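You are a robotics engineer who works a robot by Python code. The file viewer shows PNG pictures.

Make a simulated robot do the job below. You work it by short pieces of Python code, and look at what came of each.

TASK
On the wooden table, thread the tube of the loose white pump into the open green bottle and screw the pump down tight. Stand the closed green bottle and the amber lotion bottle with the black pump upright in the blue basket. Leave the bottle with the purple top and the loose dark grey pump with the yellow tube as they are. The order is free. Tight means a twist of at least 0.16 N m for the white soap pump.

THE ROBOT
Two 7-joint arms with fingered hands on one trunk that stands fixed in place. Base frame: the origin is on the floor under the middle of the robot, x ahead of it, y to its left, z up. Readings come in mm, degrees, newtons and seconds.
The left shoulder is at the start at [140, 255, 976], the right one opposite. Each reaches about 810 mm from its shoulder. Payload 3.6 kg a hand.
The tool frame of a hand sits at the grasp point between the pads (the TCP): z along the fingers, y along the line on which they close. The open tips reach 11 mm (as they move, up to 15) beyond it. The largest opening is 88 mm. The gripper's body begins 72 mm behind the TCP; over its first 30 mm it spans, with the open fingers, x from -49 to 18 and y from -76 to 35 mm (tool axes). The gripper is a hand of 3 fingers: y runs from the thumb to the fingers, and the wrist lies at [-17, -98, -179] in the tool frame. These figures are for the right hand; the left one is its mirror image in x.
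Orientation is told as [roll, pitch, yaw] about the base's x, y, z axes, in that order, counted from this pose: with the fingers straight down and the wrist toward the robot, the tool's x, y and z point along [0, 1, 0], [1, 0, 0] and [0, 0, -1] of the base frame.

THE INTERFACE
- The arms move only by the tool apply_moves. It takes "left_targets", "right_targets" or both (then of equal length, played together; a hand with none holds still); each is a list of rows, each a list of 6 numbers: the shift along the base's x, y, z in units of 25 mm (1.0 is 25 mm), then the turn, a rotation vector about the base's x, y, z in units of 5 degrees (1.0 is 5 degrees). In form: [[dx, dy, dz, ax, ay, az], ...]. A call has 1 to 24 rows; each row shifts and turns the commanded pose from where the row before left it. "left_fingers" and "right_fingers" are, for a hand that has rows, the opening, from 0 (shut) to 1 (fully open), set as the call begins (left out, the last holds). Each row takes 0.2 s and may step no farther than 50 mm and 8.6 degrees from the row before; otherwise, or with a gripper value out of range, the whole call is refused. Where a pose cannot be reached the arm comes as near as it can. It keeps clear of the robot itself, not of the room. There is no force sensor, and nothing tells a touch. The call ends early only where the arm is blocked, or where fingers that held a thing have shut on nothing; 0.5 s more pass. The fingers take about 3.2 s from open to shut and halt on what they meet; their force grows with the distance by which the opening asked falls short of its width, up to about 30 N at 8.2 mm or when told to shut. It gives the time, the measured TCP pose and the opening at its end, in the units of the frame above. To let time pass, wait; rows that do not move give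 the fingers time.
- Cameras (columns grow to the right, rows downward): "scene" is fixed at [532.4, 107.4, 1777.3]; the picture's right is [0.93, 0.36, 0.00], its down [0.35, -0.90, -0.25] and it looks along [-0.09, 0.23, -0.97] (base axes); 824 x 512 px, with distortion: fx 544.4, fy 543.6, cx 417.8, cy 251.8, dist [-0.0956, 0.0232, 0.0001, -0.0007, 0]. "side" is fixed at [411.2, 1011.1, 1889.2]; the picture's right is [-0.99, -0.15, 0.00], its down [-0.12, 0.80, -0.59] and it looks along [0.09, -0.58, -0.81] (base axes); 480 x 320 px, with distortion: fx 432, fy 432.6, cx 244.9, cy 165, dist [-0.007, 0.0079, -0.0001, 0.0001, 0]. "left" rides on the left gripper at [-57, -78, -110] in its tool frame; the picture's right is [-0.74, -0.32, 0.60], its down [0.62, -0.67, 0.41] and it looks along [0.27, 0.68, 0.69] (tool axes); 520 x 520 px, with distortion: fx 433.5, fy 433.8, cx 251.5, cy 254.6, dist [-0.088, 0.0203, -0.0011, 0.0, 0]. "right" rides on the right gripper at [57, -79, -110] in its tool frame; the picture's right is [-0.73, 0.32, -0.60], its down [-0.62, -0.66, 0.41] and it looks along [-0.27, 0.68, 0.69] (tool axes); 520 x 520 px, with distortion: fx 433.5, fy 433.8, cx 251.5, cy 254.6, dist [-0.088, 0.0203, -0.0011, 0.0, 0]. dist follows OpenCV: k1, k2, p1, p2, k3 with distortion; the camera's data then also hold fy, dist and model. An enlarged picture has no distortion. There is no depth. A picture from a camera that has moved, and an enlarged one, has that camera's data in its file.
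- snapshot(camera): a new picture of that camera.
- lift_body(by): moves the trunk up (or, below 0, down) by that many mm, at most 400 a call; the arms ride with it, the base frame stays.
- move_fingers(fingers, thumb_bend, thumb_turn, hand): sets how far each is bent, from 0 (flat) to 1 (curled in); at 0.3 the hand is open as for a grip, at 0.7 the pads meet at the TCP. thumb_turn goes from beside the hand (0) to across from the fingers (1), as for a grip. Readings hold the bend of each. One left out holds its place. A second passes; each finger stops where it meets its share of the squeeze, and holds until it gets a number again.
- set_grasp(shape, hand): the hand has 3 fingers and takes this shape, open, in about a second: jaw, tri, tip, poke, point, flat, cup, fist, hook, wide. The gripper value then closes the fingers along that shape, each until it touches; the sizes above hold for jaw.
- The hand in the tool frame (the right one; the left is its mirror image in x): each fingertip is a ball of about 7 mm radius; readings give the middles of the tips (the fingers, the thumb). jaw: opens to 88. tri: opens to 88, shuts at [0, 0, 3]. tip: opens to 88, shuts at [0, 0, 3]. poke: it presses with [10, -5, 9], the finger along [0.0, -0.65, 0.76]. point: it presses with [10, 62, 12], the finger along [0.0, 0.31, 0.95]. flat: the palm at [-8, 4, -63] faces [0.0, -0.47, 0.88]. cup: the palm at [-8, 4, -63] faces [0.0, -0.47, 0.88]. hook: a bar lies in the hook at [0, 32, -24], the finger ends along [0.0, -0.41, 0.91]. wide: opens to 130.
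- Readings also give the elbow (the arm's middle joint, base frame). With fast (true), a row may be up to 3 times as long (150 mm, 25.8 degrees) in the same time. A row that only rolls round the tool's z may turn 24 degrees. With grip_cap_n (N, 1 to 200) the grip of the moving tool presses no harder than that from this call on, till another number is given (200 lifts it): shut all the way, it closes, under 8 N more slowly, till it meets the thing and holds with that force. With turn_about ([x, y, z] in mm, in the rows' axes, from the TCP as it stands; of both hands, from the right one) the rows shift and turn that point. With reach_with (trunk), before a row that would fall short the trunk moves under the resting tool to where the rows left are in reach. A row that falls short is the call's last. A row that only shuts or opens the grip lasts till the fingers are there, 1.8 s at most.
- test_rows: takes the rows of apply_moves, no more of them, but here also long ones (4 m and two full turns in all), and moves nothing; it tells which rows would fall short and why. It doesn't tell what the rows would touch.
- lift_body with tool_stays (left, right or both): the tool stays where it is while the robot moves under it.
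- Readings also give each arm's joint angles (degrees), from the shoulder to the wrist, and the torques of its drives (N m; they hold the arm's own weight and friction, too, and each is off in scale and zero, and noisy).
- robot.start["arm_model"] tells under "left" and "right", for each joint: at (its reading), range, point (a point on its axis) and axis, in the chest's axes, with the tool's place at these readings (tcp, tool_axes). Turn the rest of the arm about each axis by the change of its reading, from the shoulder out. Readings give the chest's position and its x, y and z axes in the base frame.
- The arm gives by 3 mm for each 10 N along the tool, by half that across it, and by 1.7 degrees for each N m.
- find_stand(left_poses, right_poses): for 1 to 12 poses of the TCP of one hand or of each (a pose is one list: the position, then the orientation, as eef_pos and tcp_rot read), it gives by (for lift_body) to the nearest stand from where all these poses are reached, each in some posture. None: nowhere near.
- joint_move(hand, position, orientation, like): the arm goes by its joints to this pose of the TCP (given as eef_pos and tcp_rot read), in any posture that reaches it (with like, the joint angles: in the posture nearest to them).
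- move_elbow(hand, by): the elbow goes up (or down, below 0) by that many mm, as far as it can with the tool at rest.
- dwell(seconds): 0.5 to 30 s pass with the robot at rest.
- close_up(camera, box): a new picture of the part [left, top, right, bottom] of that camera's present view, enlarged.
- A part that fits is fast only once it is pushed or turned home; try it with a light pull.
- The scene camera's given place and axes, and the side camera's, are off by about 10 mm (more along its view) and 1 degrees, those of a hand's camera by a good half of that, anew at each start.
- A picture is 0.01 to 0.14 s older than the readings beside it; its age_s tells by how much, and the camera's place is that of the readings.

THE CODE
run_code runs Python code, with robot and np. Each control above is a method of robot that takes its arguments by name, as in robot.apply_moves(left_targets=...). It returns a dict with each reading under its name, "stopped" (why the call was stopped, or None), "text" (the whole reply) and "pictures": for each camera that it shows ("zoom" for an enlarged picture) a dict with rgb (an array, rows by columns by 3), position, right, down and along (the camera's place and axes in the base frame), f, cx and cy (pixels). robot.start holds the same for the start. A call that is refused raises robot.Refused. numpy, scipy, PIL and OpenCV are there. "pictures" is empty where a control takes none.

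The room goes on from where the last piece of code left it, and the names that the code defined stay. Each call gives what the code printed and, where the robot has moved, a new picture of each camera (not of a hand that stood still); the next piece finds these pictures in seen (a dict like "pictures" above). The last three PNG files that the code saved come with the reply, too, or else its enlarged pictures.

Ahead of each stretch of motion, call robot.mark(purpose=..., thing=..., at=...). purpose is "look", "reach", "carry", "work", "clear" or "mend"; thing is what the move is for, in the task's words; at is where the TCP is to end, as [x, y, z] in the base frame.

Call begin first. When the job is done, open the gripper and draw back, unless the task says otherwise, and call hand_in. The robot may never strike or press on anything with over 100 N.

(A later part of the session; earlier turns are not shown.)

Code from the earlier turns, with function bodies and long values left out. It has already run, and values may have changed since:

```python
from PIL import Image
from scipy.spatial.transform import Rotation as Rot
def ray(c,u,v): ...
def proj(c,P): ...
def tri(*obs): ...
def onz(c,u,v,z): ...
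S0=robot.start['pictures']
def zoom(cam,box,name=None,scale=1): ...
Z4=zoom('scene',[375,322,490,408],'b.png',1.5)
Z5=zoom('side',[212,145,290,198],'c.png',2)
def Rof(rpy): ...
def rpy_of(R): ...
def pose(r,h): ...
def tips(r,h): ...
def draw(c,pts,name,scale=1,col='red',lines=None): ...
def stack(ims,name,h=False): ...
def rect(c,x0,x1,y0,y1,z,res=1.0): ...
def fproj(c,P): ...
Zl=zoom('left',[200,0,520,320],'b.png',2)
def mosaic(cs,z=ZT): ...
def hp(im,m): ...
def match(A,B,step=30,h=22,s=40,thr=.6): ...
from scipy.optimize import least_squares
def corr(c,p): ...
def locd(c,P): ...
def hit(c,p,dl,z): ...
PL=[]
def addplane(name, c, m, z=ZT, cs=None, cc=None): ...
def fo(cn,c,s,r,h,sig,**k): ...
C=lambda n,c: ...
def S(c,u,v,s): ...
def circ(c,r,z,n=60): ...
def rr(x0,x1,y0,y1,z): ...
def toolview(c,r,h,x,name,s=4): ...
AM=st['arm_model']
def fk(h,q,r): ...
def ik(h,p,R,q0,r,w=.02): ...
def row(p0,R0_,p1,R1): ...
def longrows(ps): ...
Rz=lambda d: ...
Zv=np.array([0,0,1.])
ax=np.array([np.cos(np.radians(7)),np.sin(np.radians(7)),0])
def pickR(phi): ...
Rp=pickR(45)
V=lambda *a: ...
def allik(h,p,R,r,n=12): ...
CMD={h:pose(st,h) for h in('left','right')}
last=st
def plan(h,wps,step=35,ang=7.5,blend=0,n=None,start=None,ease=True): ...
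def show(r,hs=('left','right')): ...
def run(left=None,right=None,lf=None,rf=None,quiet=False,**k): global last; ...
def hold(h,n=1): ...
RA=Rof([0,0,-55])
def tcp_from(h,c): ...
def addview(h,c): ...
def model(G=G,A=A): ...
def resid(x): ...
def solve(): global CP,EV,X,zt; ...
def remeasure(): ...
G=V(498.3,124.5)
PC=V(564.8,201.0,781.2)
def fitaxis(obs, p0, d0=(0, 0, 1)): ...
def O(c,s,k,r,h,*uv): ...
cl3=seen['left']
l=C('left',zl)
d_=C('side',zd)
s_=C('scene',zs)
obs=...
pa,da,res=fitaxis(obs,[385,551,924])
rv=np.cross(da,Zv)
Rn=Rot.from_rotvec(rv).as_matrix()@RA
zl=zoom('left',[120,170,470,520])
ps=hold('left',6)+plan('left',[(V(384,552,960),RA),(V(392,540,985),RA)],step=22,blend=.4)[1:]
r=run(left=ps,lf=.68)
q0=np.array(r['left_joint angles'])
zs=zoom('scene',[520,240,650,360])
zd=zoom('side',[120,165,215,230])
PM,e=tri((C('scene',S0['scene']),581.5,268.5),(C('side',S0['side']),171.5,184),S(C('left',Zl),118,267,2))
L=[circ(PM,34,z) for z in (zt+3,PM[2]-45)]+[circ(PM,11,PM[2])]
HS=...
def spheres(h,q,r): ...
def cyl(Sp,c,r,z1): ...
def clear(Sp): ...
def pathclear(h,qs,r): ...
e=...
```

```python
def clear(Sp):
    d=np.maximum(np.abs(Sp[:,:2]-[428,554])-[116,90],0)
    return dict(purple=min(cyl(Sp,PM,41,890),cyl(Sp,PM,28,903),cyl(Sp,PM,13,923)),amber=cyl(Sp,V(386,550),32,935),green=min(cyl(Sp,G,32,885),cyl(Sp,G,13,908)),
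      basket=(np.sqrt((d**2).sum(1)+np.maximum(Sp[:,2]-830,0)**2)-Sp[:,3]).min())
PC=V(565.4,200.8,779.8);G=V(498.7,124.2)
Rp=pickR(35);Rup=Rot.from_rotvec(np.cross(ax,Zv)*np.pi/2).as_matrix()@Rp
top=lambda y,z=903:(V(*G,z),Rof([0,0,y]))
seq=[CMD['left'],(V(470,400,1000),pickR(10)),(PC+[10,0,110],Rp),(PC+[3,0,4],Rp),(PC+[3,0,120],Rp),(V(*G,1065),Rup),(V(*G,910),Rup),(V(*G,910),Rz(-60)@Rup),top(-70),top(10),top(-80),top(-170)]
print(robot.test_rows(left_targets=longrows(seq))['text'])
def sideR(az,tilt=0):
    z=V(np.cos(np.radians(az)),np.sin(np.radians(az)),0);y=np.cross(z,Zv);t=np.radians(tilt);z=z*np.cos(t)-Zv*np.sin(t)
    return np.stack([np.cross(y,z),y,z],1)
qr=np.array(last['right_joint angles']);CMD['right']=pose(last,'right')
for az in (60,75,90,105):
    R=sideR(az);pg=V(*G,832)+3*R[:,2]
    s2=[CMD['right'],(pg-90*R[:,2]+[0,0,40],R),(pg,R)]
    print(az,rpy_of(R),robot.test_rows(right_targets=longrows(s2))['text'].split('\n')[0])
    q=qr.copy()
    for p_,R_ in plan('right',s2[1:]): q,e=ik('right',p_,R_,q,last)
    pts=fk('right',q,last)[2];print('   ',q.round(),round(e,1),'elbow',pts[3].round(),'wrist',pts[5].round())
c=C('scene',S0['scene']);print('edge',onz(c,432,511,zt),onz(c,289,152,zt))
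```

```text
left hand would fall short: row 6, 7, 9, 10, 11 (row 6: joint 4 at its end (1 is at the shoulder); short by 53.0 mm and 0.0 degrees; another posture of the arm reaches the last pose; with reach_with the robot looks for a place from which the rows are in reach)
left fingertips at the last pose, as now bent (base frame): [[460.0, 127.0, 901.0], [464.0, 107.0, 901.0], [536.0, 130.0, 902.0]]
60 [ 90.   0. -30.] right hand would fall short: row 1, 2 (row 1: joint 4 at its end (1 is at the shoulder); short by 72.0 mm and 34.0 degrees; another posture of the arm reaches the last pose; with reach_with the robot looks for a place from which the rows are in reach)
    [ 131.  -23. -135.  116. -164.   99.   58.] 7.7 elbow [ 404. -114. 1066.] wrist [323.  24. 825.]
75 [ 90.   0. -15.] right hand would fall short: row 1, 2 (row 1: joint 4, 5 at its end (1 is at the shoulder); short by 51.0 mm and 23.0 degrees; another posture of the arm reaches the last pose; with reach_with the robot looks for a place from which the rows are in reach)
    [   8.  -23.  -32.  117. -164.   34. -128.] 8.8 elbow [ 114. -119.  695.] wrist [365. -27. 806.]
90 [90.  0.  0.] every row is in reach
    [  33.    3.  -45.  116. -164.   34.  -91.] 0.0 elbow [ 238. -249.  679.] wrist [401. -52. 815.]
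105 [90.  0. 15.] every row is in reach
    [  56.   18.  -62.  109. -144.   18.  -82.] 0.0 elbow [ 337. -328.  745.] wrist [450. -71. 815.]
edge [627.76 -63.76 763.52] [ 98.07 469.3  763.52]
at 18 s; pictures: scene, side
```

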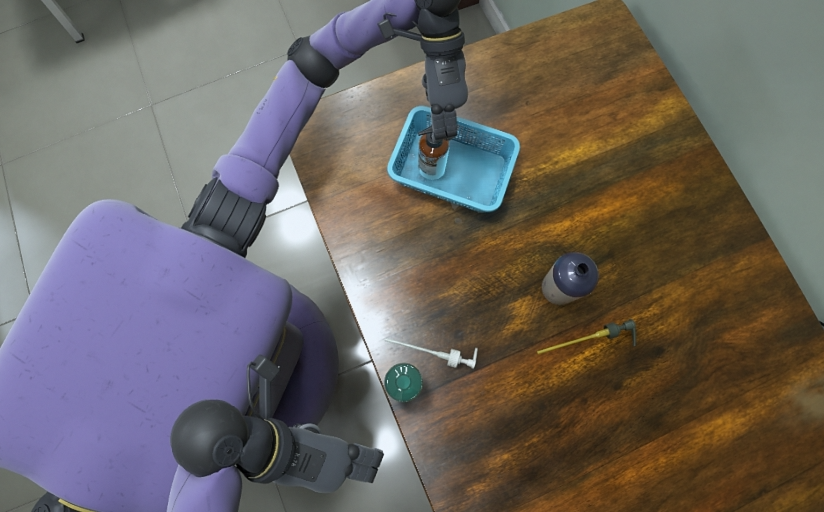

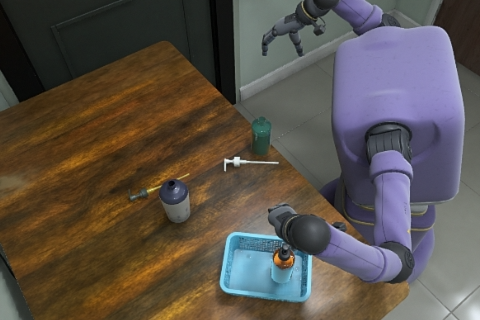

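```python
def ikm(h,p,R,q0,r):
    rg=np.array(AM[h]['range']);q0=np.clip(q0,rg[:,0]+.1,rg[:,1]-.1)
    def f(q):
        a,b,_,_=fk(h,q,r);m=np.minimum(q-rg[:,0],rg[:,1]-q)
        return np.r_[a-p,np.degrees(Rot.from_matrix(b@R.T).as_rotvec())*3,.01*(q-q0),.03*np.maximum(20-m,0)]
    s=least_squares(f,q0,bounds=(rg[:,0],rg[:,1]),max_nfev=60)
    return s.x,np.linalg.norm(s.fun[:6])
qa,e=ikm('left',*top(-70),V(115,45,-70,118,100,-80,0),last)
for rngy in (range(-70,61,15),range(-70,-231,-15)):
    q=qa.copy()
    for y in rngy:
        q,e=ikm('left',*top(y),q,last);pts=fk('left',q,last)[2];print(y,q.round(),round(e,1),pts[3].round(),pts[5].round(),pathclear('left',[q],last))
q=V(91,48,-52,130,70,-77,-10)
for y in range(0,-181,-15):
    q,e=ikm('left',V(*G,910),Rz(y)@Rup,q,last);pts=fk('left',q,last)[2];print('tilted',y,q.round(),round(e,1),pts[3].round(),pts[5].round(),pathclear('left',[q],last))
```

```text
-70 [108.  49. -69. 118. 100. -71.   1.] 0.0 [366. 470. 988.] [ 481.  222. 1082.] {'purple': 244, 'amber': 21, 'green': 7, 'basket': 105}
-55 [110.  49. -71. 123.  90. -72.  21.] 0.0 [362. 473. 994.] [ 456.  214. 1082.] {'purple': 258, 'amber': 24, 'green': 7, 'basket': 110}
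-40 [112.  49. -72. 128.  81. -76.  41.] 0.0 [ 366.  469. 1002.] [ 435.  200. 1082.] {'purple': 268, 'amber': 32, 'green': 7, 'basket': 117}
-25 [115.  46. -74. 130.  75. -84.  60.] 0.0 [ 375.  458. 1011.] [ 417.  181. 1082.] {'purple': 268, 'amber': 45, 'green': 7, 'basket': 127}
-10 [117.  42. -76. 131.  72. -93.  77.] 0.0 [ 387.  440. 1022.] [ 405.  158. 1082.] {'purple': 258, 'amber': 64, 'green': 7, 'basket': 139}
5 [125.  37. -85. 130.  74. -98.  95.] 0.0 [ 392.  421. 1057.] [ 400.  132. 1082.] {'purple': 262, 'amber': 104, 'green': 7, 'basket': 169}
20 [136.  32. -96. 127.  80. -98. 112.] 0.0 [ 389.  395. 1102.] [ 401.  107. 1082.] {'purple': 255, 'amber': 155, 'green': 7, 'basket': 201}
35 [ 144.   26. -104.  123.   89.  -98.  127.] 0.0 [ 382.  364. 1141.] [ 409.   82. 1082.] {'purple': 251, 'amber': 198, 'green': 7, 'basket': 225}
50 [ 149.   19. -111.  118.   98.  -97.  138.] 0.0 [ 375.  332. 1167.] [ 423.   60. 1082.] {'purple': 252, 'amber': 229, 'green': 7, 'basket': 239}
-70 [108.  49. -69. 118. 100. -71.   1.] 0.0 [366. 470. 988.] [ 481.  222. 1082.] {'purple': 244, 'amber': 21, 'green': 7, 'basket': 105}
-85 [106.  46. -67. 112. 108. -75. -17.] 0.0 [376. 460. 979.] [ 507.  223. 1082.] {'purple': 228, 'amber': 21, 'green': 7, 'basket': 97}
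-100 [104.  42. -65. 106. 115. -81. -34.] 0.0 [389. 444. 972.] [ 532.  218. 1082.] {'purple': 213, 'amber': 31, 'green': 7, 'basket': 91}
-115 [104.  38. -64. 100. 119. -89. -48.] 0.0 [402. 424. 969.] [ 555.  206. 1082.] {'purple': 202, 'amber': 49, 'green': 7, 'basket': 92}
-130 [106.  34. -67.  94. 124. -96. -62.] 0.0 [414. 404. 975.] [ 574.  188. 1082.] {'purple': 197, 'amber': 71, 'green': 7, 'basket': 105}
-145 [ 112.   31.  -76.   89.  131. -100.  -77.] 0.0 [ 421.  389. 1003.] [ 588.  167. 1082.] {'purple': 205, 'amber': 97, 'green': 7, 'basket': 136}
-160 [ 121.   27.  -89.   85.  138. -103.  -95.] 0.0 [ 423.  370. 1040.] [ 596.  142. 1082.] {'purple': 215, 'amber': 132, 'green': 7, 'basket': 176}
-175 [ 130.   22. -103.   82.  144. -105. -113.] 0.0 [ 420.  345. 1081.] [ 598.  116. 1082.] {'purple': 219, 'amber': 174, 'green': 7, 'basket': 205}
-190 [ 137.   17. -113.   81.  147. -107. -131.] 0.0 [ 415.  318. 1112.] [ 592.   91. 1082.] {'purple': 232, 'amber': 208, 'green': 7, 'basket': 225}
-205 [ 143.   11. -122.   82.  147. -107. -148.] 0.0 [ 404.  290. 1140.] [ 580.   68. 1082.] {'purple': 252, 'amber': 237, 'green': 7, 'basket': 240}
-220 [ 144.    9. -122.   85.  142. -108. -161.] 0.0 [ 400.  278. 1148.] [ 563.   49. 1082.] {'purple': 276, 'amber': 246, 'green': 7, 'basket': 245}
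tilted 0 [118.  54. -85. 144.  52. -61.   1.] 13.8 [ 342.  490. 1015.] [ 368.  203. 1038.] {'purple': 266, 'amber': 38, 'green': 10, 'basket': 126}
tilted -15 [117.  63. -86. 144.  60. -43. -19.] 0.0 [ 304.  519. 1003.] [ 377.  240. 1026.] {'purple': 264, 'amber': 36, 'green': 7, 'basket': 120}
tilted -30 [112.  66. -83. 137.  91. -34. -58.] 0.0 [290. 528. 990.] [ 411.  268. 1026.] {'purple': 261, 'amber': 34, 'green': 7, 'basket': 110}
tilted -45 [102.  65. -73. 128. 119. -42. -93.] 0.0 [298. 524. 969.] [ 451.  286. 1026.] {'purple': 225, 'amber': 17, 'green': 7, 'basket': 87}
tilted -60 [  98.   60.  -67.  118.  133.  -56. -114.] 0.0 [318. 510. 954.] [ 494.  293. 1026.] {'purple': 184, 'amber': -2, 'green': 7, 'basket': 72}
tilted -75 [  97.   53.  -66.  107.  141.  -72. -127.] 0.0 [345. 488. 946.] [ 538.  288. 1026.] {'purple': 149, 'amber': -9, 'green': 7, 'basket': 64}
tilted -90 [  97.   46.  -65.   97.  144.  -87. -136.] 0.0 [374. 459. 943.] [ 579.  272. 1026.] {'purple': 128, 'amber': 9, 'green': 7, 'basket': 61}
tilted -105 [ 100.   38.  -68.   86.  147. -101. -145.] 0.0 [400. 425. 951.] [ 615.  246. 1026.] {'purple': 125, 'amber': 43, 'green': 7, 'basket': 75}
tilted -120 [ 105.   31.  -75.   77.  149. -114. -155.] 0.0 [421. 390. 968.] [ 642.  212. 1026.] {'purple': 142, 'amber': 84, 'green': 7, 'basket': 104}
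tilted -135 [ 118.   27.  -96.   75.  157. -115. -172.] 18.1 [ 426.  372. 1023.] [ 643.  181. 1031.] {'purple': 169, 'amber': 122, 'green': 7, 'basket': 162}
tilted -150 [ 118.   27.  -94.   80.  152. -115. -172.] 53.0 [ 427.  369. 1024.] [ 622.  156. 1040.] {'purple': 194, 'amber': 126, 'green': 7, 'basket': 164}
tilted -165 [ 119.   26.  -93.   85.  148. -115. -172.] 87.4 [ 428.  362. 1029.] [ 598.  128. 1048.] {'purple': 213, 'amber': 134, 'green': 13, 'basket': 172}
tilted -180 [ 121.   24.  -93.   91.  144. -115. -172.] 120.9 [ 430.  353. 1039.] [ 567.   98. 1056.] {'purple': 231, 'amber': 147, 'green': 21, 'basket': 182}
at 18 s; pictures: none, as the robot has not moved
```

```python
def simpath(h,q,wps,start,r=None):
    r=r or last;qs=[];es=[]
    for p_,R_ in plan(h,wps,start=start,step=40,ang=10,ease=False)[1:]:
        q,e=ikm(h,p_,R_,q,r);qs.append(q);es.append(e)
    pts=fk(h,q,r)[2];print('    ->',q.round(),round(max(es),1),'elbow',pts[3].round(),pathclear(h,qs,r));return q
for M,R in [((465,350,1020),Rz(25)@pickR(5)),((470,330,1000),Rz(25)@pickR(5))]:
  for like in ([132,80,-72,110,120,-91,-12],[150,75,-100,110,125,-80,-15],[160,70,-115,110,130,-70,-18]):
    q1,e=ikm('left',V(*M),R,V(*like),last);qs=np.linspace(q0,q1,25)
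    print(M,q1.round(),round(e,1),fk('left',q1,last)[2][3].round(),pathclear('left',qs,last),'minz',min(fk('left',q,last)[0][2] for q in qs).round())
    q=simpath('left',q1,[(PC+[15,10,110],Rp),(PC+[3,0,4],Rp)],(V(*M),R))
    q=simpath('left',q,[(PC+[3,0,110],Rp),(V(*G,1065),Rz(-30)@Rup),(V(*G,910),Rz(-30)@Rup)],(PC+[3,0,4],Rp))
    q=simpath('left',q,[(V(*G,910),Rz(-120)@Rup)],(V(*G,910),Rz(-30)@Rup))
```

```text
(465, 350, 1020) [130.  76. -73. 102. 125. -93. -17.] 0.0 [ 232.  550. 1022.] {'purple': 199, 'amber': 28, 'green': 196, 'basket': 115} minz 979.0
    -> [102.  37. -90.  64. 136. -89. -46.] 0.0 elbow [404. 419. 948.] {'purple': 22, 'amber': 33, 'green': 33, 'basket': 74}
    -> [107.  66. -77. 137.  90. -36. -58.] 0.0 elbow [292. 528. 980.] {'purple': 48, 'amber': 27, 'green': 7, 'basket': 90}
    -> [ 105.   31.  -76.   77.  150. -114. -156.] 0.0 elbow [421. 390. 970.] {'purple': 124, 'amber': -9, 'green': 7, 'basket': 56}
(465, 350, 1020) [150.  76. -97. 102. 128. -88. -20.] 0.0 [ 217.  550. 1042.] {'purple': 197, 'amber': 28, 'green': 196, 'basket': 119} minz 978.0
    -> [106.  37. -98.  64. 142. -86. -49.] 0.0 elbow [406. 418. 964.] {'purple': 22, 'amber': 54, 'green': 33, 'basket': 90}
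    -> [116.  67. -87. 137.  91. -32. -58.] 0.0 elbow [289. 529. 999.] {'purple': 48, 'amber': 41, 'green': 7, 'basket': 106}
    -> [ 105.   31.  -76.   77.  150. -114. -156.] 0.0 elbow [421. 390. 970.] {'purple': 124, 'amber': -6, 'green': 7, 'basket': 64}
(465, 350, 1020) [ 153.   76. -100.  102.  129.  -88.  -21.] 0.0 [ 215.  550. 1045.] {'purple': 197, 'amber': 27, 'green': 196, 'basket': 119} minz 978.0
    -> [106.  37. -98.  64. 142. -86. -49.] 0.0 elbow [406. 418. 964.] {'purple': 22, 'amber': 54, 'green': 33, 'basket': 90}
    -> [116.  67. -87. 137.  91. -32. -58.] 0.0 elbow [289. 529. 999.] {'purple': 48, 'amber': 41, 'green': 7, 'basket': 106}
    -> [ 105.   31.  -76.   77.  150. -114. -156.] 0.0 elbow [421. 390. 970.] {'purple': 124, 'amber': -6, 'green': 7, 'basket': 64}
(470, 330, 1000) [128.  76. -74. 106. 123. -88. -16.] 0.0 [ 235.  550. 1019.] {'purple': 191, 'amber': 25, 'green': 168, 'basket': 114} minz 974.0
    -> [102.  37. -89.  64. 136. -89. -46.] 0.0 elbow [404. 419. 947.] {'purple': 22, 'amber': 34, 'green': 33, 'basket': 73}
    -> [107.  66. -77. 137.  90. -36. -58.] 0.0 elbow [292. 528. 979.] {'purple': 48, 'amber': 26, 'green': 7, 'basket': 89}
    -> [ 105.   31.  -76.   77.  150. -114. -156.] 0.0 elbow [421. 390. 970.] {'purple': 124, 'amber': -9, 'green': 7, 'basket': 55}
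(470, 330, 1000) [ 150.   76. -100.  106.  127.  -83.  -19.] 0.0 [ 220.  550. 1041.] {'purple': 190, 'amber': 25, 'green': 168, 'basket': 117} minz 974.0
    -> [106.  37. -98.  64. 142. -86. -49.] 0.0 elbow [406. 418. 964.] {'purple': 22, 'amber': 54, 'green': 33, 'basket': 90}
    -> [116.  67. -87. 137.  91. -32. -58.] 0.0 elbow [289. 529. 999.] {'purple': 48, 'amber': 41, 'green': 7, 'basket': 106}
    -> [ 105.   31.  -76.   77.  150. -114. -156.] 0.0 elbow [421. 390. 970.] {'purple': 124, 'amber': -6, 'green': 7, 'basket': 64}
(470, 330, 1000) [ 153.   76. -103.  106.  128.  -83.  -19.] 0.0 [ 218.  550. 1044.] {'purple': 190, 'amber': 25, 'green': 168, 'basket': 117} minz 974.0
    -> [107.  37. -98.  64. 142. -86. -49.] 0.0 elbow [406. 418. 964.] {'purple': 22, 'amber': 54, 'green': 33, 'basket': 90}
    -> [116.  67. -87. 137.  91. -32. -58.] 0.0 elbow [289. 529. 999.] {'purple': 48, 'amber': 41, 'green': 7, 'basket': 107}
    -> [ 105.   31.  -76.   77.  150. -114. -156.] 0.0 elbow [421. 390. 970.] {'purple': 124, 'amber': -6, 'green': 7, 'basket': 64}
at 18 s; pictures: none, as the robot has not moved
```

```python
robot.mark(purpose='reach',thing='white pump',at=[568.,201.,784.])
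r=run(left=plan('left',[(V(425,460,1000),Rof([0,0,-56]))],step=40))
q0=np.array(r['left_joint angles'])
M=V(495,320,985);RM=Rz(20)@pickR(10)
q1,e=ikm('left',M,RM,V(148,68,-102,100,130,-82,-20),r);qs=np.linspace(q0,q1,25)
pc=pathclear('left',qs,r);print(q1.round(),e,pc,[fk('left',q,r)[0].round() for q in qs[::3]])
assert min(pc.values())>45
r=robot.joint_move(hand='left',position=M.tolist(),orientation=rpy_of(RM).tolist(),like=q1.tolist());last=r;CMD['left']=(M,RM);show(r)
seq=[CMD['left'],(PC+[15,10,110],Rp),(PC+[3,0,4],Rp),(PC+[3,0,120],Rp),(V(*G,1065),Rz(-30)@Rup),(V(*G,910),Rz(-30)@Rup),(V(*G,910),Rz(-100)@Rup),top(-100),top(10),top(-80),top(-170)]
print(robot.test_rows(left_targets=longrows(seq))['text'])
```

```text
t 19.2 stopped None
  left [424.2, 458.7, 1003.2] [-0.2, 0.0, -55.6] cmd [ 425.  460. 1000.] [  0.   0. -56.] w 61.4 tips [[-10.2, 37.1, 4.4], [9.5, 36.6, 3.8], [0.2, -38.4, 2.5]]
     q [-10.6, 89.9, 70.0, 99.4, 122.9, -100.6, -32.0] tq [5.98, 14.39, 4.82, -0.68, 0.41, 0.36, 0.09] elbow [161.2, 565.7, 996.7]
[ 145.   70. -102.   99.  133.  -83.  -26.] 0.00037184481206925697 {'purple': 183, 'amber': 51, 'green': 147, 'basket': 110} [array([ 420.,  458., 1007.]), array([425., 454., 993.]), array([435., 442., 980.]), array([449., 420., 970.]), array([464., 393., 967.]), array([477., 363., 968.]), array([486., 337., 972.]), array([492., 321., 978.]), array([495., 320., 985.])]
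t 25.5 stopped None
  left [495.3, 320.5, 985.1] [-10.3, -0.1, -63.1] cmd [495. 320. 985.] [-10.   0. -63.] w 61.4 tips [[-10.2, 37.1, 4.4], [9.5, 36.6, 3.8], [0.2, -38.4, 2.5]]
     q [-5.6, 116.0, 39.8, 99.6, 145.7, -74.0, -36.2] tq [9.97, 12.48, 6.25, -1.94, 0.47, 0.18, 0.06] elbow [222.0, 529.7, 1108.0]
  right [457.1, 13.9, 1074.6] [-0.1, 0.1, -0.1] cmd [ 457.1   13.9 1074.6] [-0.1  0.1 -0.1] w 87.9 tips [[9.6, 51.0, 3.1], [-10.6, 50.4, 2.4], [0.4, -50.2, 1.1]]
     q [141.1, 7.9, -67.8, 99.1, -91.0, 112.0, -90.0] tq [10.73, 1.62, 4.66, -2.68, -0.39, -0.01, 0.1] elbow [397.2, -272.0, 1156.4]
left hand would fall short: row 10 (row 10: joint 2 at its end (1 is at the shoulder); short by 1.0 mm and 31.0 degrees; another posture of the arm reaches the last pose; with reach_with the robot looks for a place from which the rows are in reach)
left fingertips at the last pose, as now bent (base frame): [[461.0, 128.0, 899.0], [464.0, 108.0, 899.0], [536.0, 131.0, 900.0]]
at 26 s; pictures: scene, left, side
```

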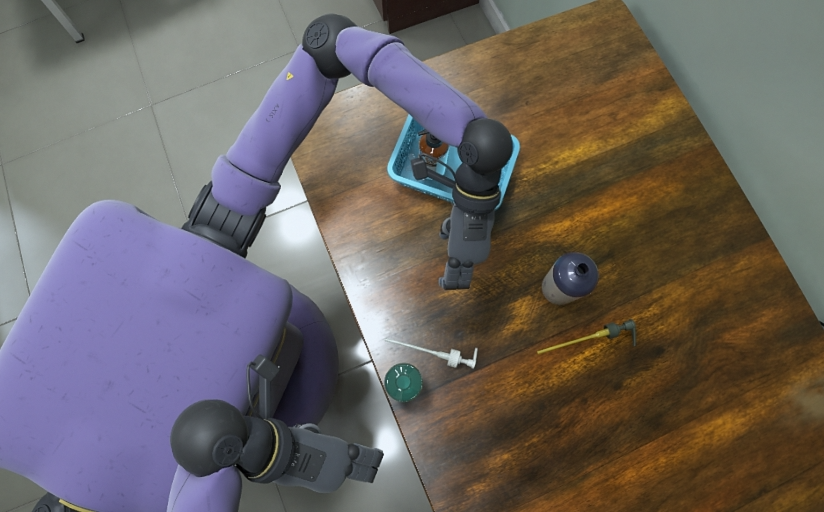

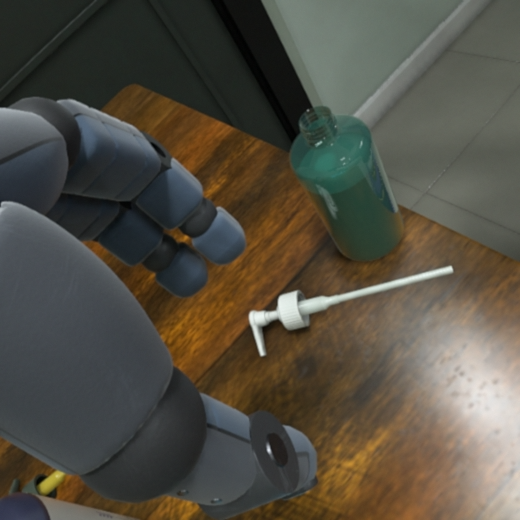

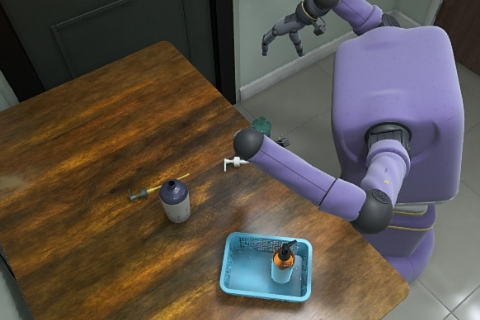

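```python
cl4=seen['left'];addview('left',cl4)
zp=zoom('left',[230,90,470,370])
RG=sideR(105);pg=V(*G,832)+3*RG[:,2]
pl=plan('left',[(PC+[15,10,115],Rp),(PC+[9,0,30],Rp)],n=14,blend=.6)
pr=plan('right',[(pg-90*RG[:,2]+[0,0,15],RG)],n=14)
t=robot.test_rows(left_targets=longrows(pl),right_targets=longrows(pr));print(t['text'])
q=np.array(last['left_joint angles']);qs=[]
for p_,R_ in pl+[(PC+[3,0,4],Rp)]: q,e=ik('left',p_,R_,q,last);qs.append(q)
print(q.round(),e,pathclear('left',qs,last))
if 'short' not in t['text']:
    r=run(left=pl,right=pr,lf=.62)
```

```text
120 [-0.22 -1.03] [0.27 0.53]
every row is in reach
left fingertips at the last pose, as now bent (base frame): [[569.0, 163.0, 812.0], [585.0, 165.0, 801.0], [568.0, 238.0, 808.0]]
right fingertips at the last pose, as now bent (base frame): [[569.0, 56.0, 860.0], [569.0, 56.0, 840.0], [471.0, 27.0, 850.0]]
[-66. 145.  67.  65. 152. -83. -55.] 0.005314663295280556 {'purple': 22, 'amber': 69, 'green': 33, 'basket': 117}
t 29.4 stopped None
  left [575.2, 199.0, 811.1] [-35.1, 0.1, -82.9] cmd [574.4 200.8 809.8] [-35.   0. -83.] w 56.1 tips [[-10.3, 34.8, 3.3], [9.8, 34.9, 2.4], [-0.2, -35.7, 3.2]]
     q [-63.8, 144.3, 69.6, 65.2, 151.9, -84.8, -51.4] tq [19.5, 0.97, 5.31, -0.84, 0.56, -0.1, -0.03] elbow [409.4, 413.5, 1002.4]
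  right [521.2, 39.6, 850.5] [90.1, 0.0, 14.7] cmd [521.2  40.2 847. ] [90.  0. 15.] w 87.9 tips [[9.6, 51.0, 3.1], [-10.6, 50.4, 2.4], [0.4, -50.2, 1.1]]
     q [65.8, 36.5, -66.8, 116.0, -133.5, 9.7, -78.9] tq [10.79, 1.21, 5.54, 3.02, -0.02, -0.73, 0.07] elbow [344.1, -418.7, 805.6]
at 29 s; pictures: scene, right, left, side, 078_zoom.png
```

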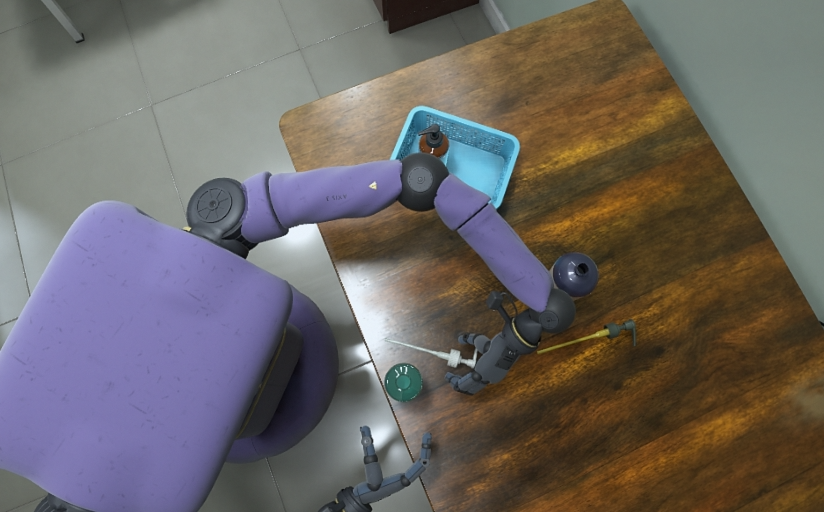

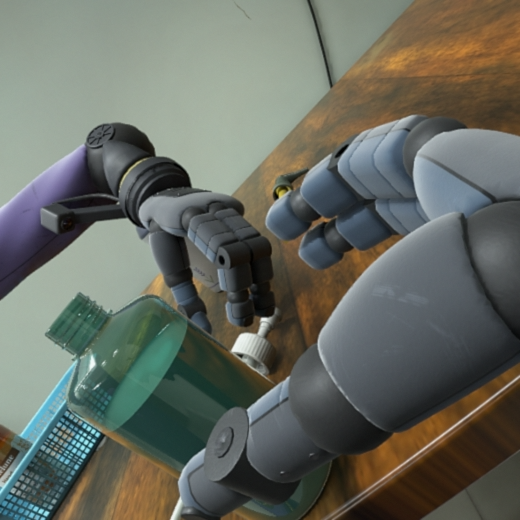

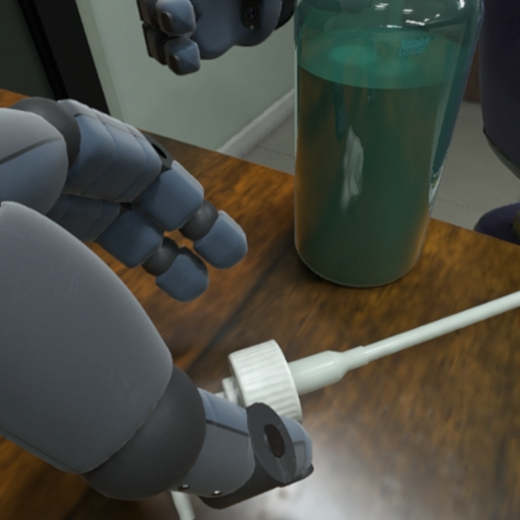

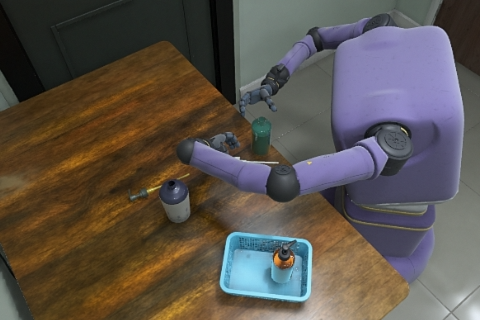

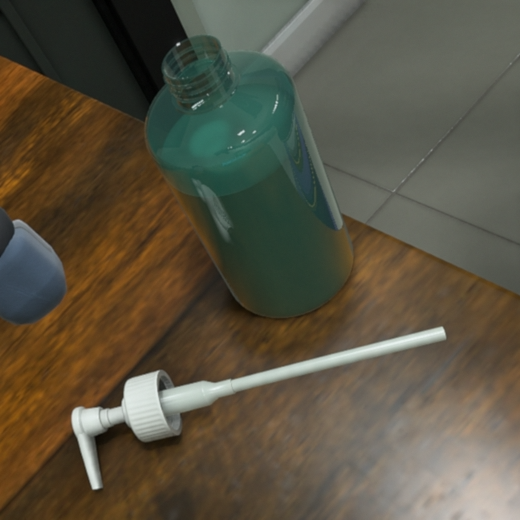

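```python
r5=last;cl5=seen['left'];cr5=seen['right']
for h,c in(('left',cl5),('right',cr5)):
    try: addview(h,c)
    except Exception as ex: print(h,ex)
print([len(p[2]) for p in PL])
PL[:]=[p for p in PL if len(p[2])>=8]
solve();remeasure()
def ring(c,d,r,n=40):
    d=np.array(d)/np.linalg.norm(d);a=np.cross(d,[.1,.2,.9]);a/=np.linalg.norm(a);b=np.cross(d,a);t=np.linspace(0,2*np.pi,n)
    return c+r*(np.outer(np.cos(t),a)+np.outer(np.sin(t),b))
def balls(c,P,r=7): return [ring(p,p-c['position'],r) for p in P]
def pumpmodel(pc,a): return [ring(pc+h*a,a,r) for h,r in((-8.7,15.5),(8.7,15.5),(-40,3.3),(-131.6,2.7),(39,8.5))]+[np.array([pc-131.6*a,pc+40*a])]
zs5=zoom('scene',[400,310,550,404]);zr5=zoom('right',[150,230,310,390]);zl5=zoom('left',[130,190,430,490])
c4=C('scene',Z4);c5=C('side',Z5)
PC=(tri(S(c4,764,310.5,1.5),S(c5,343,201,2))[0]+tri(S(c4,843,331.5,1.5),S(c5,275,200,2))[0])/2;print(PC)
for c,n,s in((C('scene',zs5),'a.png',1.5),(C('right',zr5),'b.png',2),(C('left',zl5),'c.png',2)):
    draw(c,None,n,s,lines=pumpmodel(PC,ax)+balls(c,tips(r5,'left')))
```

```text
2 [-1.95 -0.22] [0.25 0.15]
355 [3.38 8.44] [1.64 0.56]
[410, 370, 317, 135, 52, 400, 120, 2, 355]
scene [ -5.35  -4.61 -17.61   0.73   0.15  -0.56] [0.81 0.86 1.31 0.05 0.04 0.04]
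side [-0.46  2.85  0.98  0.07 -0.26  0.09] [1.2  0.93 1.86 0.04 0.05 0.03]
left [ 3.89  4.84 12.32  0.76  0.22  0.43] [0.39 0.41 0.58 0.05 0.05 0.05]
right [-5.25  4.58  0.32  0.09  0.46 -0.23] [0.42 0.5  0.69 0.06 0.07 0.06]
table 761.7444663767675 0.5279314051407579 cost 97.48386289851489
[[ 0.   -0.   -0.   -0.   -0.   -0.  ]
 [ 0.09  0.06  0.72  0.02 -0.02 -0.01]
 [ 0.36  0.64 -0.46 -0.01  0.01  0.04]
 [ 0.86  0.71 -0.28 -0.06  0.04 -0.02]
 [-0.37 -0.23  0.17 -0.02  0.02  0.01]
 [-0.44 -0.15  0.13  0.   -0.05 -0.  ]
 [-0.09 -0.01 -0.67  0.05  0.01  0.04]
 [-0.31  0.26  0.47 -0.04  0.03 -0.04]]
tip (array([434.88, 184.88, 775.75]), [0.3, 0.3, 0.0])
nozzle tip (array([599.36, 233.96, 766.05]), [0.3, 0.3])
col bottom (array([557.86, 199.01, 777.31]), [0.3, 0.3])
col top (array([575.29, 201.2 , 777.18]), [0.2, 0.2])
mouth (array([499.49, 123.28, 905.06]), [0.6, 0.4, 0.3])
amber top (array([487.93, 261.81, 928.82]), [0.4, 0.6, 0.4])
amber col top (array([487.45, 261.6 , 896.61]), [0.3, 0.1, 0.3])
amber nozzle (array([458.35, 247.97, 925.85]), [0.6, 0.6, 0.3])
[566.57 200.11 777.25]
at 29 s; pictures: a.png, b.png, c.png
```

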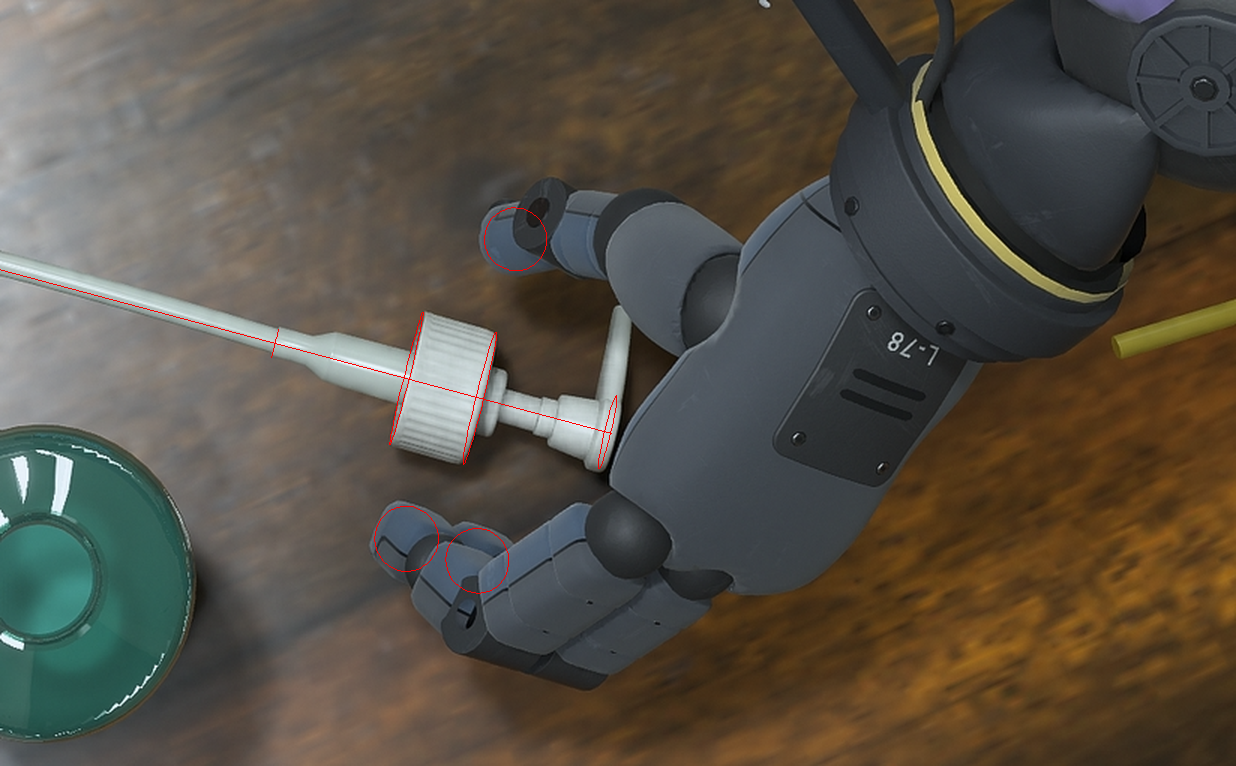

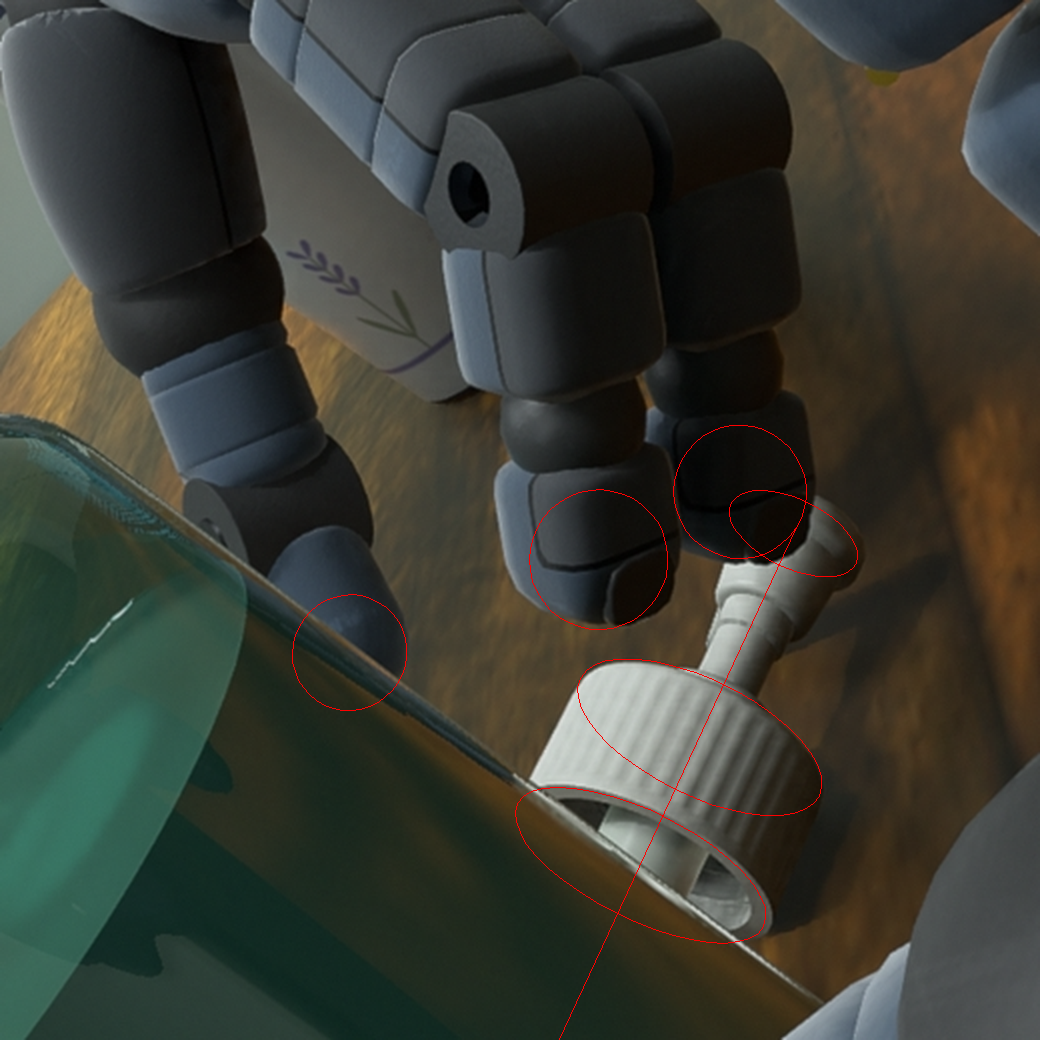

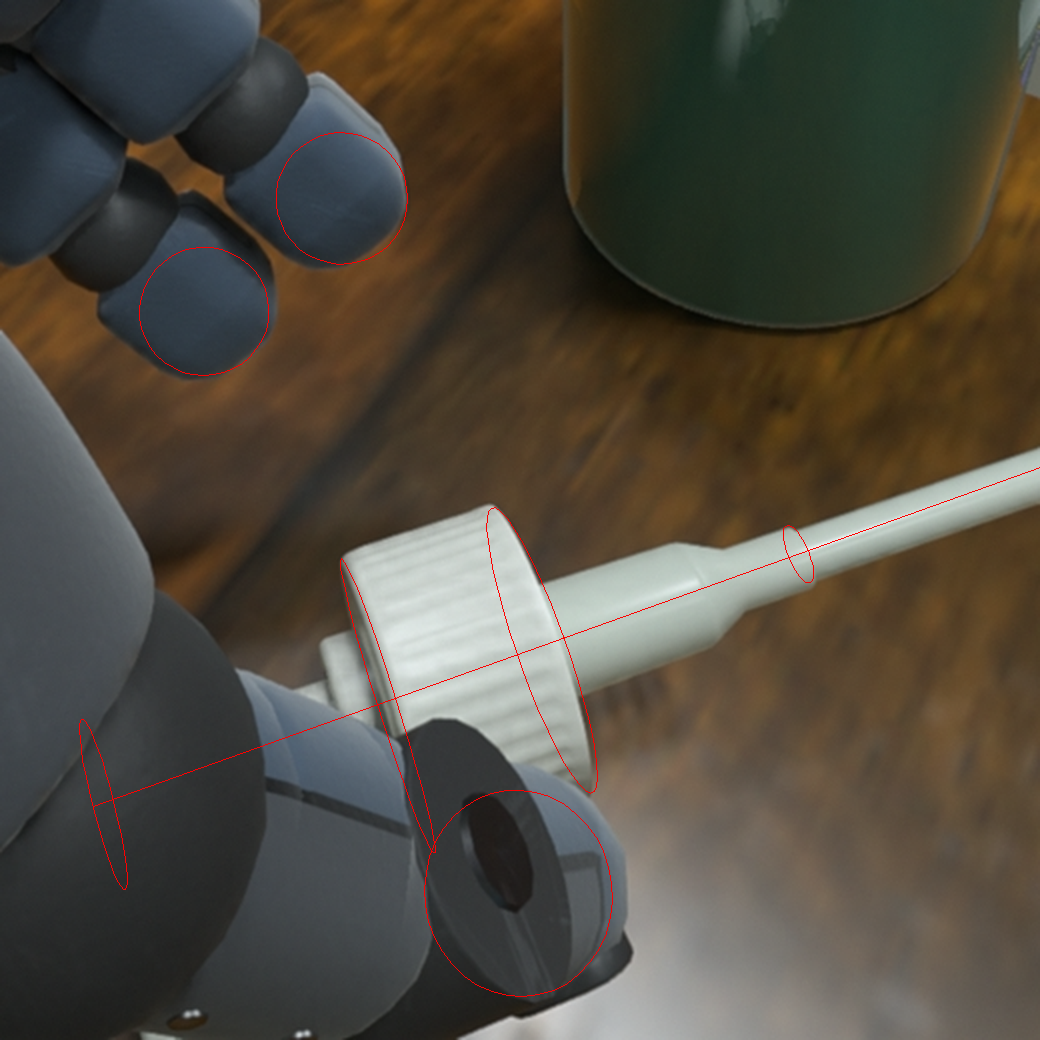

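```python
G=V(499.5,123.3);ZM=905.1
def off(h,r=None):
    return np.array((r or last)[h+'_eef_pos'])-CMD[h][0]
want=PC-4*Rp[:,2]+1*Rp[:,1];print(want,off('left'),tcp_from('left',cl5)[0])
ps=plan('left',[(want-off('left'),Rp)],step=13)
t=robot.test_rows(left_targets=longrows(ps));print(t['text'])
r=run(left=ps);r6=r
zs6=zoom('scene',[400,310,550,404]);zr6=zoom('right',[150,230,310,390]);zl6=zoom('left',[130,190,430,490])
for c,n,s in((C('scene',zs6),'a.png',1.5),(C('right',zr6),'b.png',2),(C('left',zl6),'c.png',2)):
    draw(c,None,n,s,lines=pumpmodel(PC,ax)+balls(c,tips(r,'left')))
B=np.stack([ax,np.cross(Zv,ax),Zv],1);print((tips(r,'left')-PC)@B)
```

```text
[568.97 199.4  780.52] [ 0.8 -1.8  1.3] [573.58 198.62 810.71]
every row is in reach
left fingertips at the last pose, as now bent (base frame): [[563.0, 165.0, 783.0], [579.0, 167.0, 771.0], [562.0, 236.0, 777.0]]
t 30.5 stopped None
  left [569.2, 201.8, 779.8] [-35.1, 0.1, -82.9] cmd [568.2 201.2 779.2] [-35.   0. -83.] w 56.1 tips [[-10.3, 34.8, 3.3], [9.8, 34.9, 2.4], [-0.2, -35.7, 3.2]]
     q [-66.6, 143.5, 68.9, 66.6, 150.9, -82.0, -53.5] tq [19.19, 1.38, 5.42, -0.9, 0.64, -0.1, 0.05] elbow [404.9, 417.1, 986.9]
[[ -7.45 -33.46   5.72]
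 [  9.51 -33.52  -5.11]
 [  0.75  37.06   0.11]]
at 31 s; pictures: scene, left, side, a.png, b.png, c.png
```

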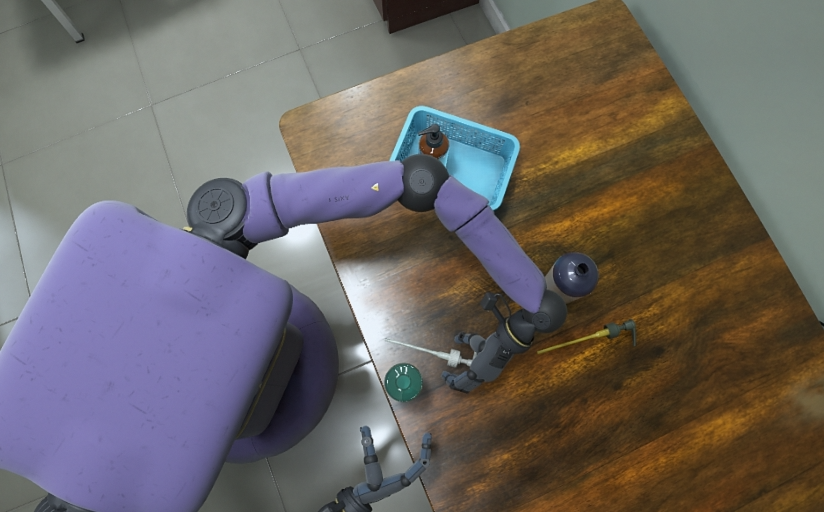

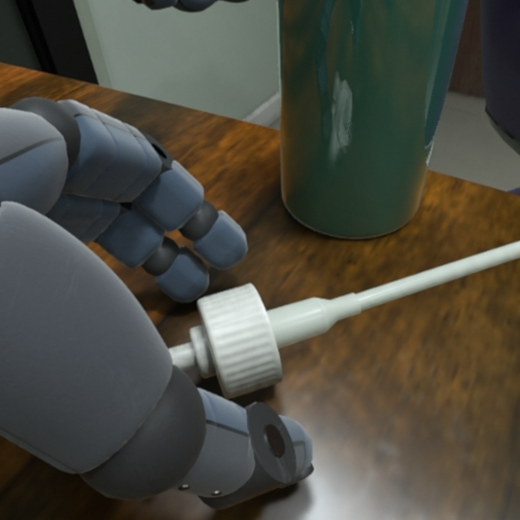

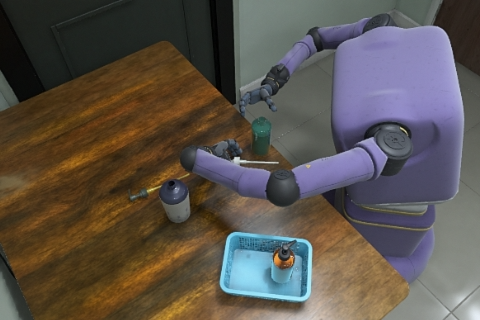

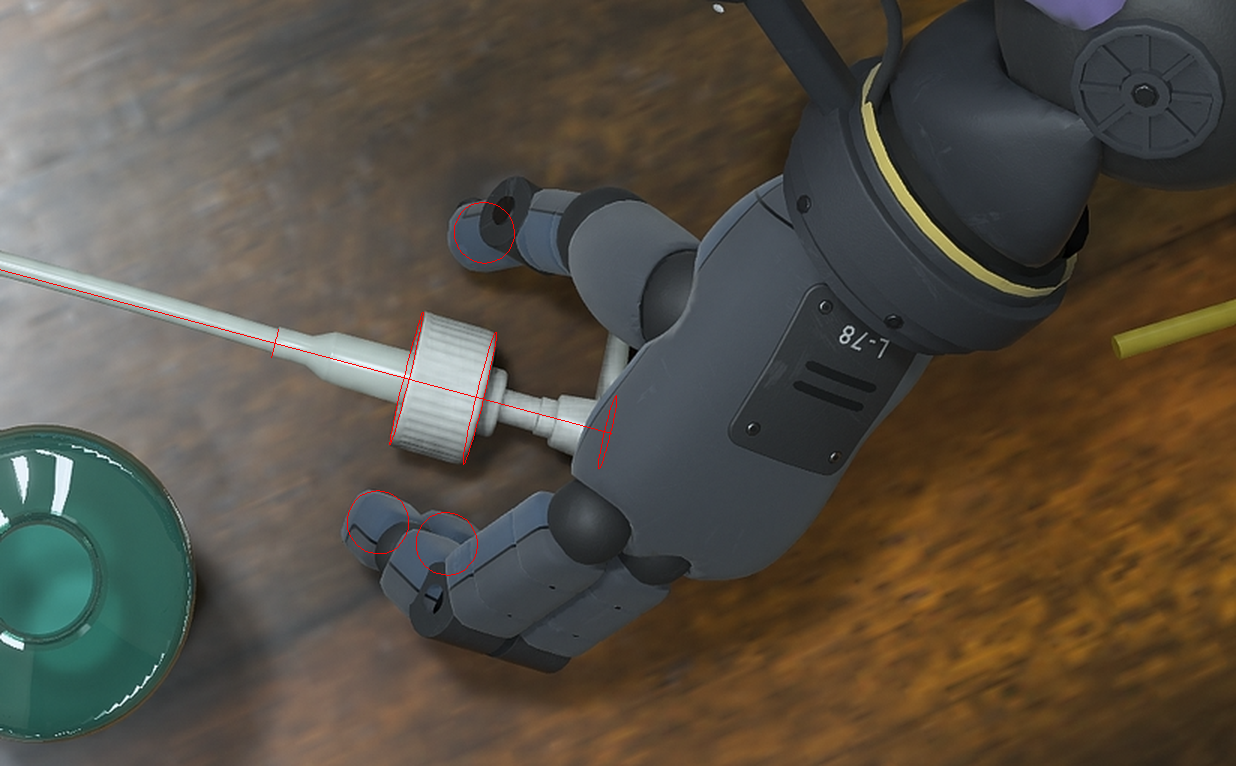

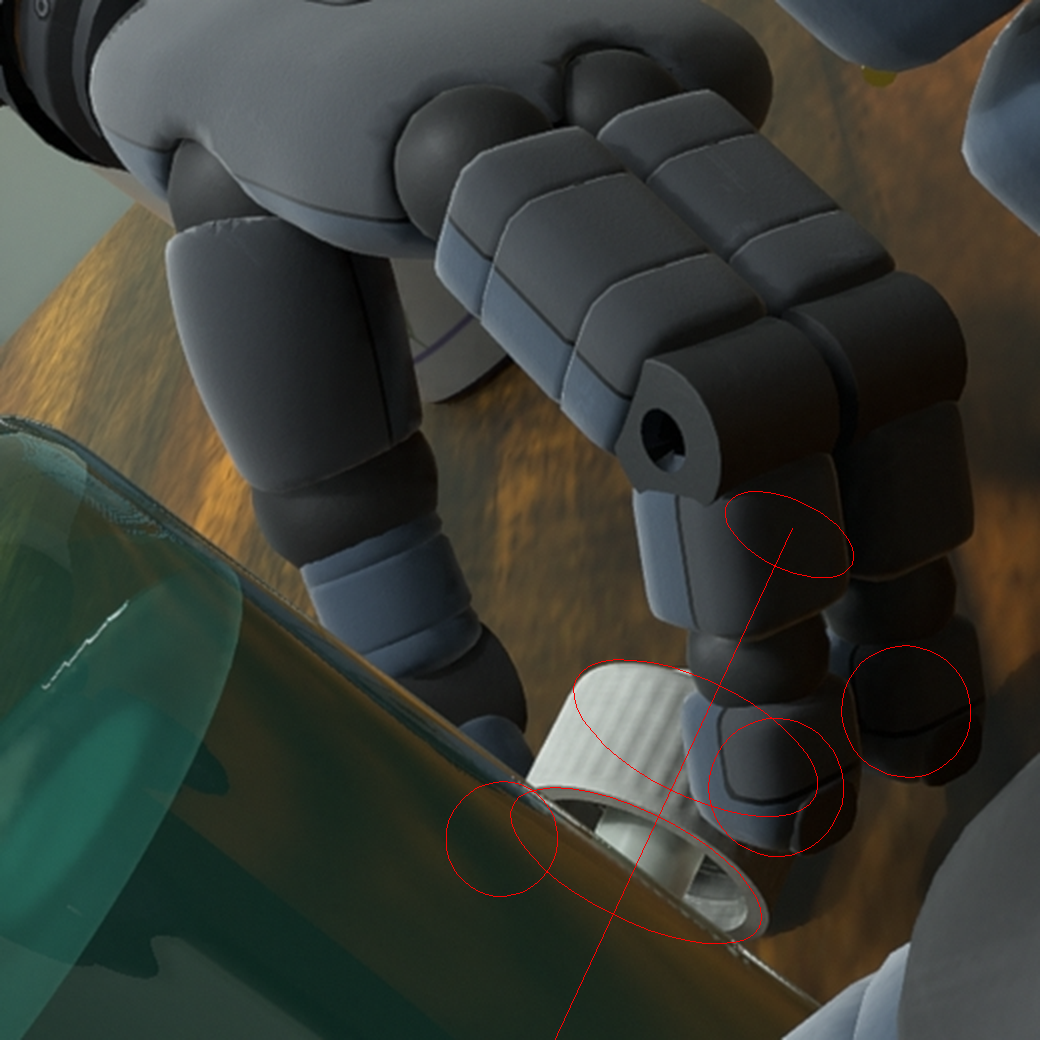

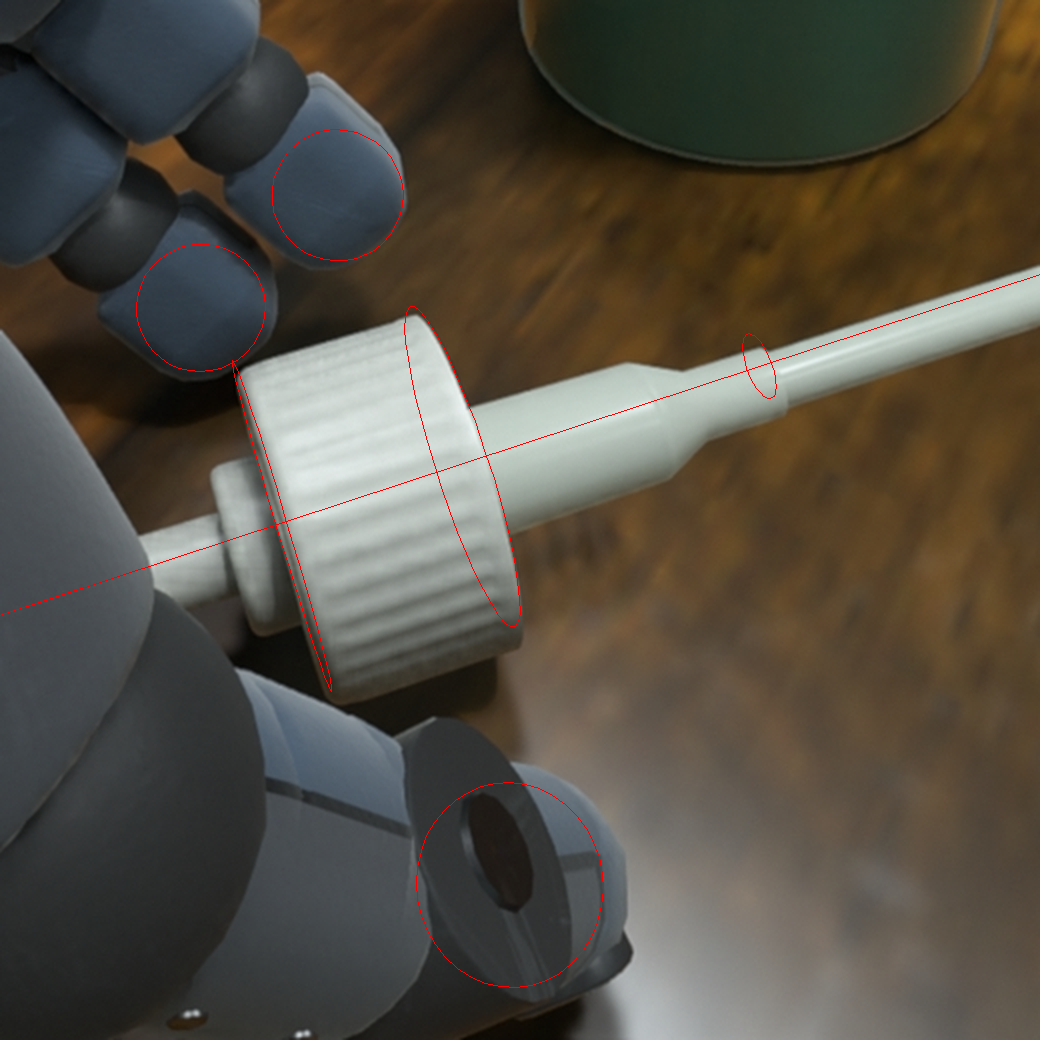

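```python
p=CMD['left'][0]+[-.2,-1.5,.2]
r=run(left=[CMD['left']]+[(p,Rp)]*7,lf=0,grip_cap_n=14);r7=r
zs7=zoom('scene',[400,310,550,404]);zr7=zoom('right',[150,230,310,390]);zl7=zoom('left',[130,190,430,490])
for c,n,s in((C('scene',zs7),'a.png',1.5),(C('right',zr7),'b.png',1.5),(C('left',zl7),'c.png',1.5)):
    draw(c,None,n,s,lines=pumpmodel(PC,ax)+balls(c,tips(r,'left')))
print((tips(r,'left')-PC)@B)
```

```text
t 32.4 stopped None
  left [567.0, 199.5, 779.6] [-35.1, 0.1, -82.9] cmd [568.  199.7 779.4] [-35.   0. -83.] w 25.4 tips [[-9.2, 17.6, 3.7], [10.0, 17.9, 3.2], [-0.8, -22.1, 1.9]]
     q [-66.6, 143.6, 68.9, 66.9, 150.9, -81.6, -53.3] tq [18.92, 0.08, 5.9, -0.53, 0.63, -0.14, 0.05] elbow [404.9, 417.1, 986.9]
[[ -9.28 -18.28   4.59]
 [  6.72 -18.53  -6.05]
 [ -1.44  21.44   1.3 ]]
at 32 s; pictures: scene, left, side, a.png, b.png, c.png
```

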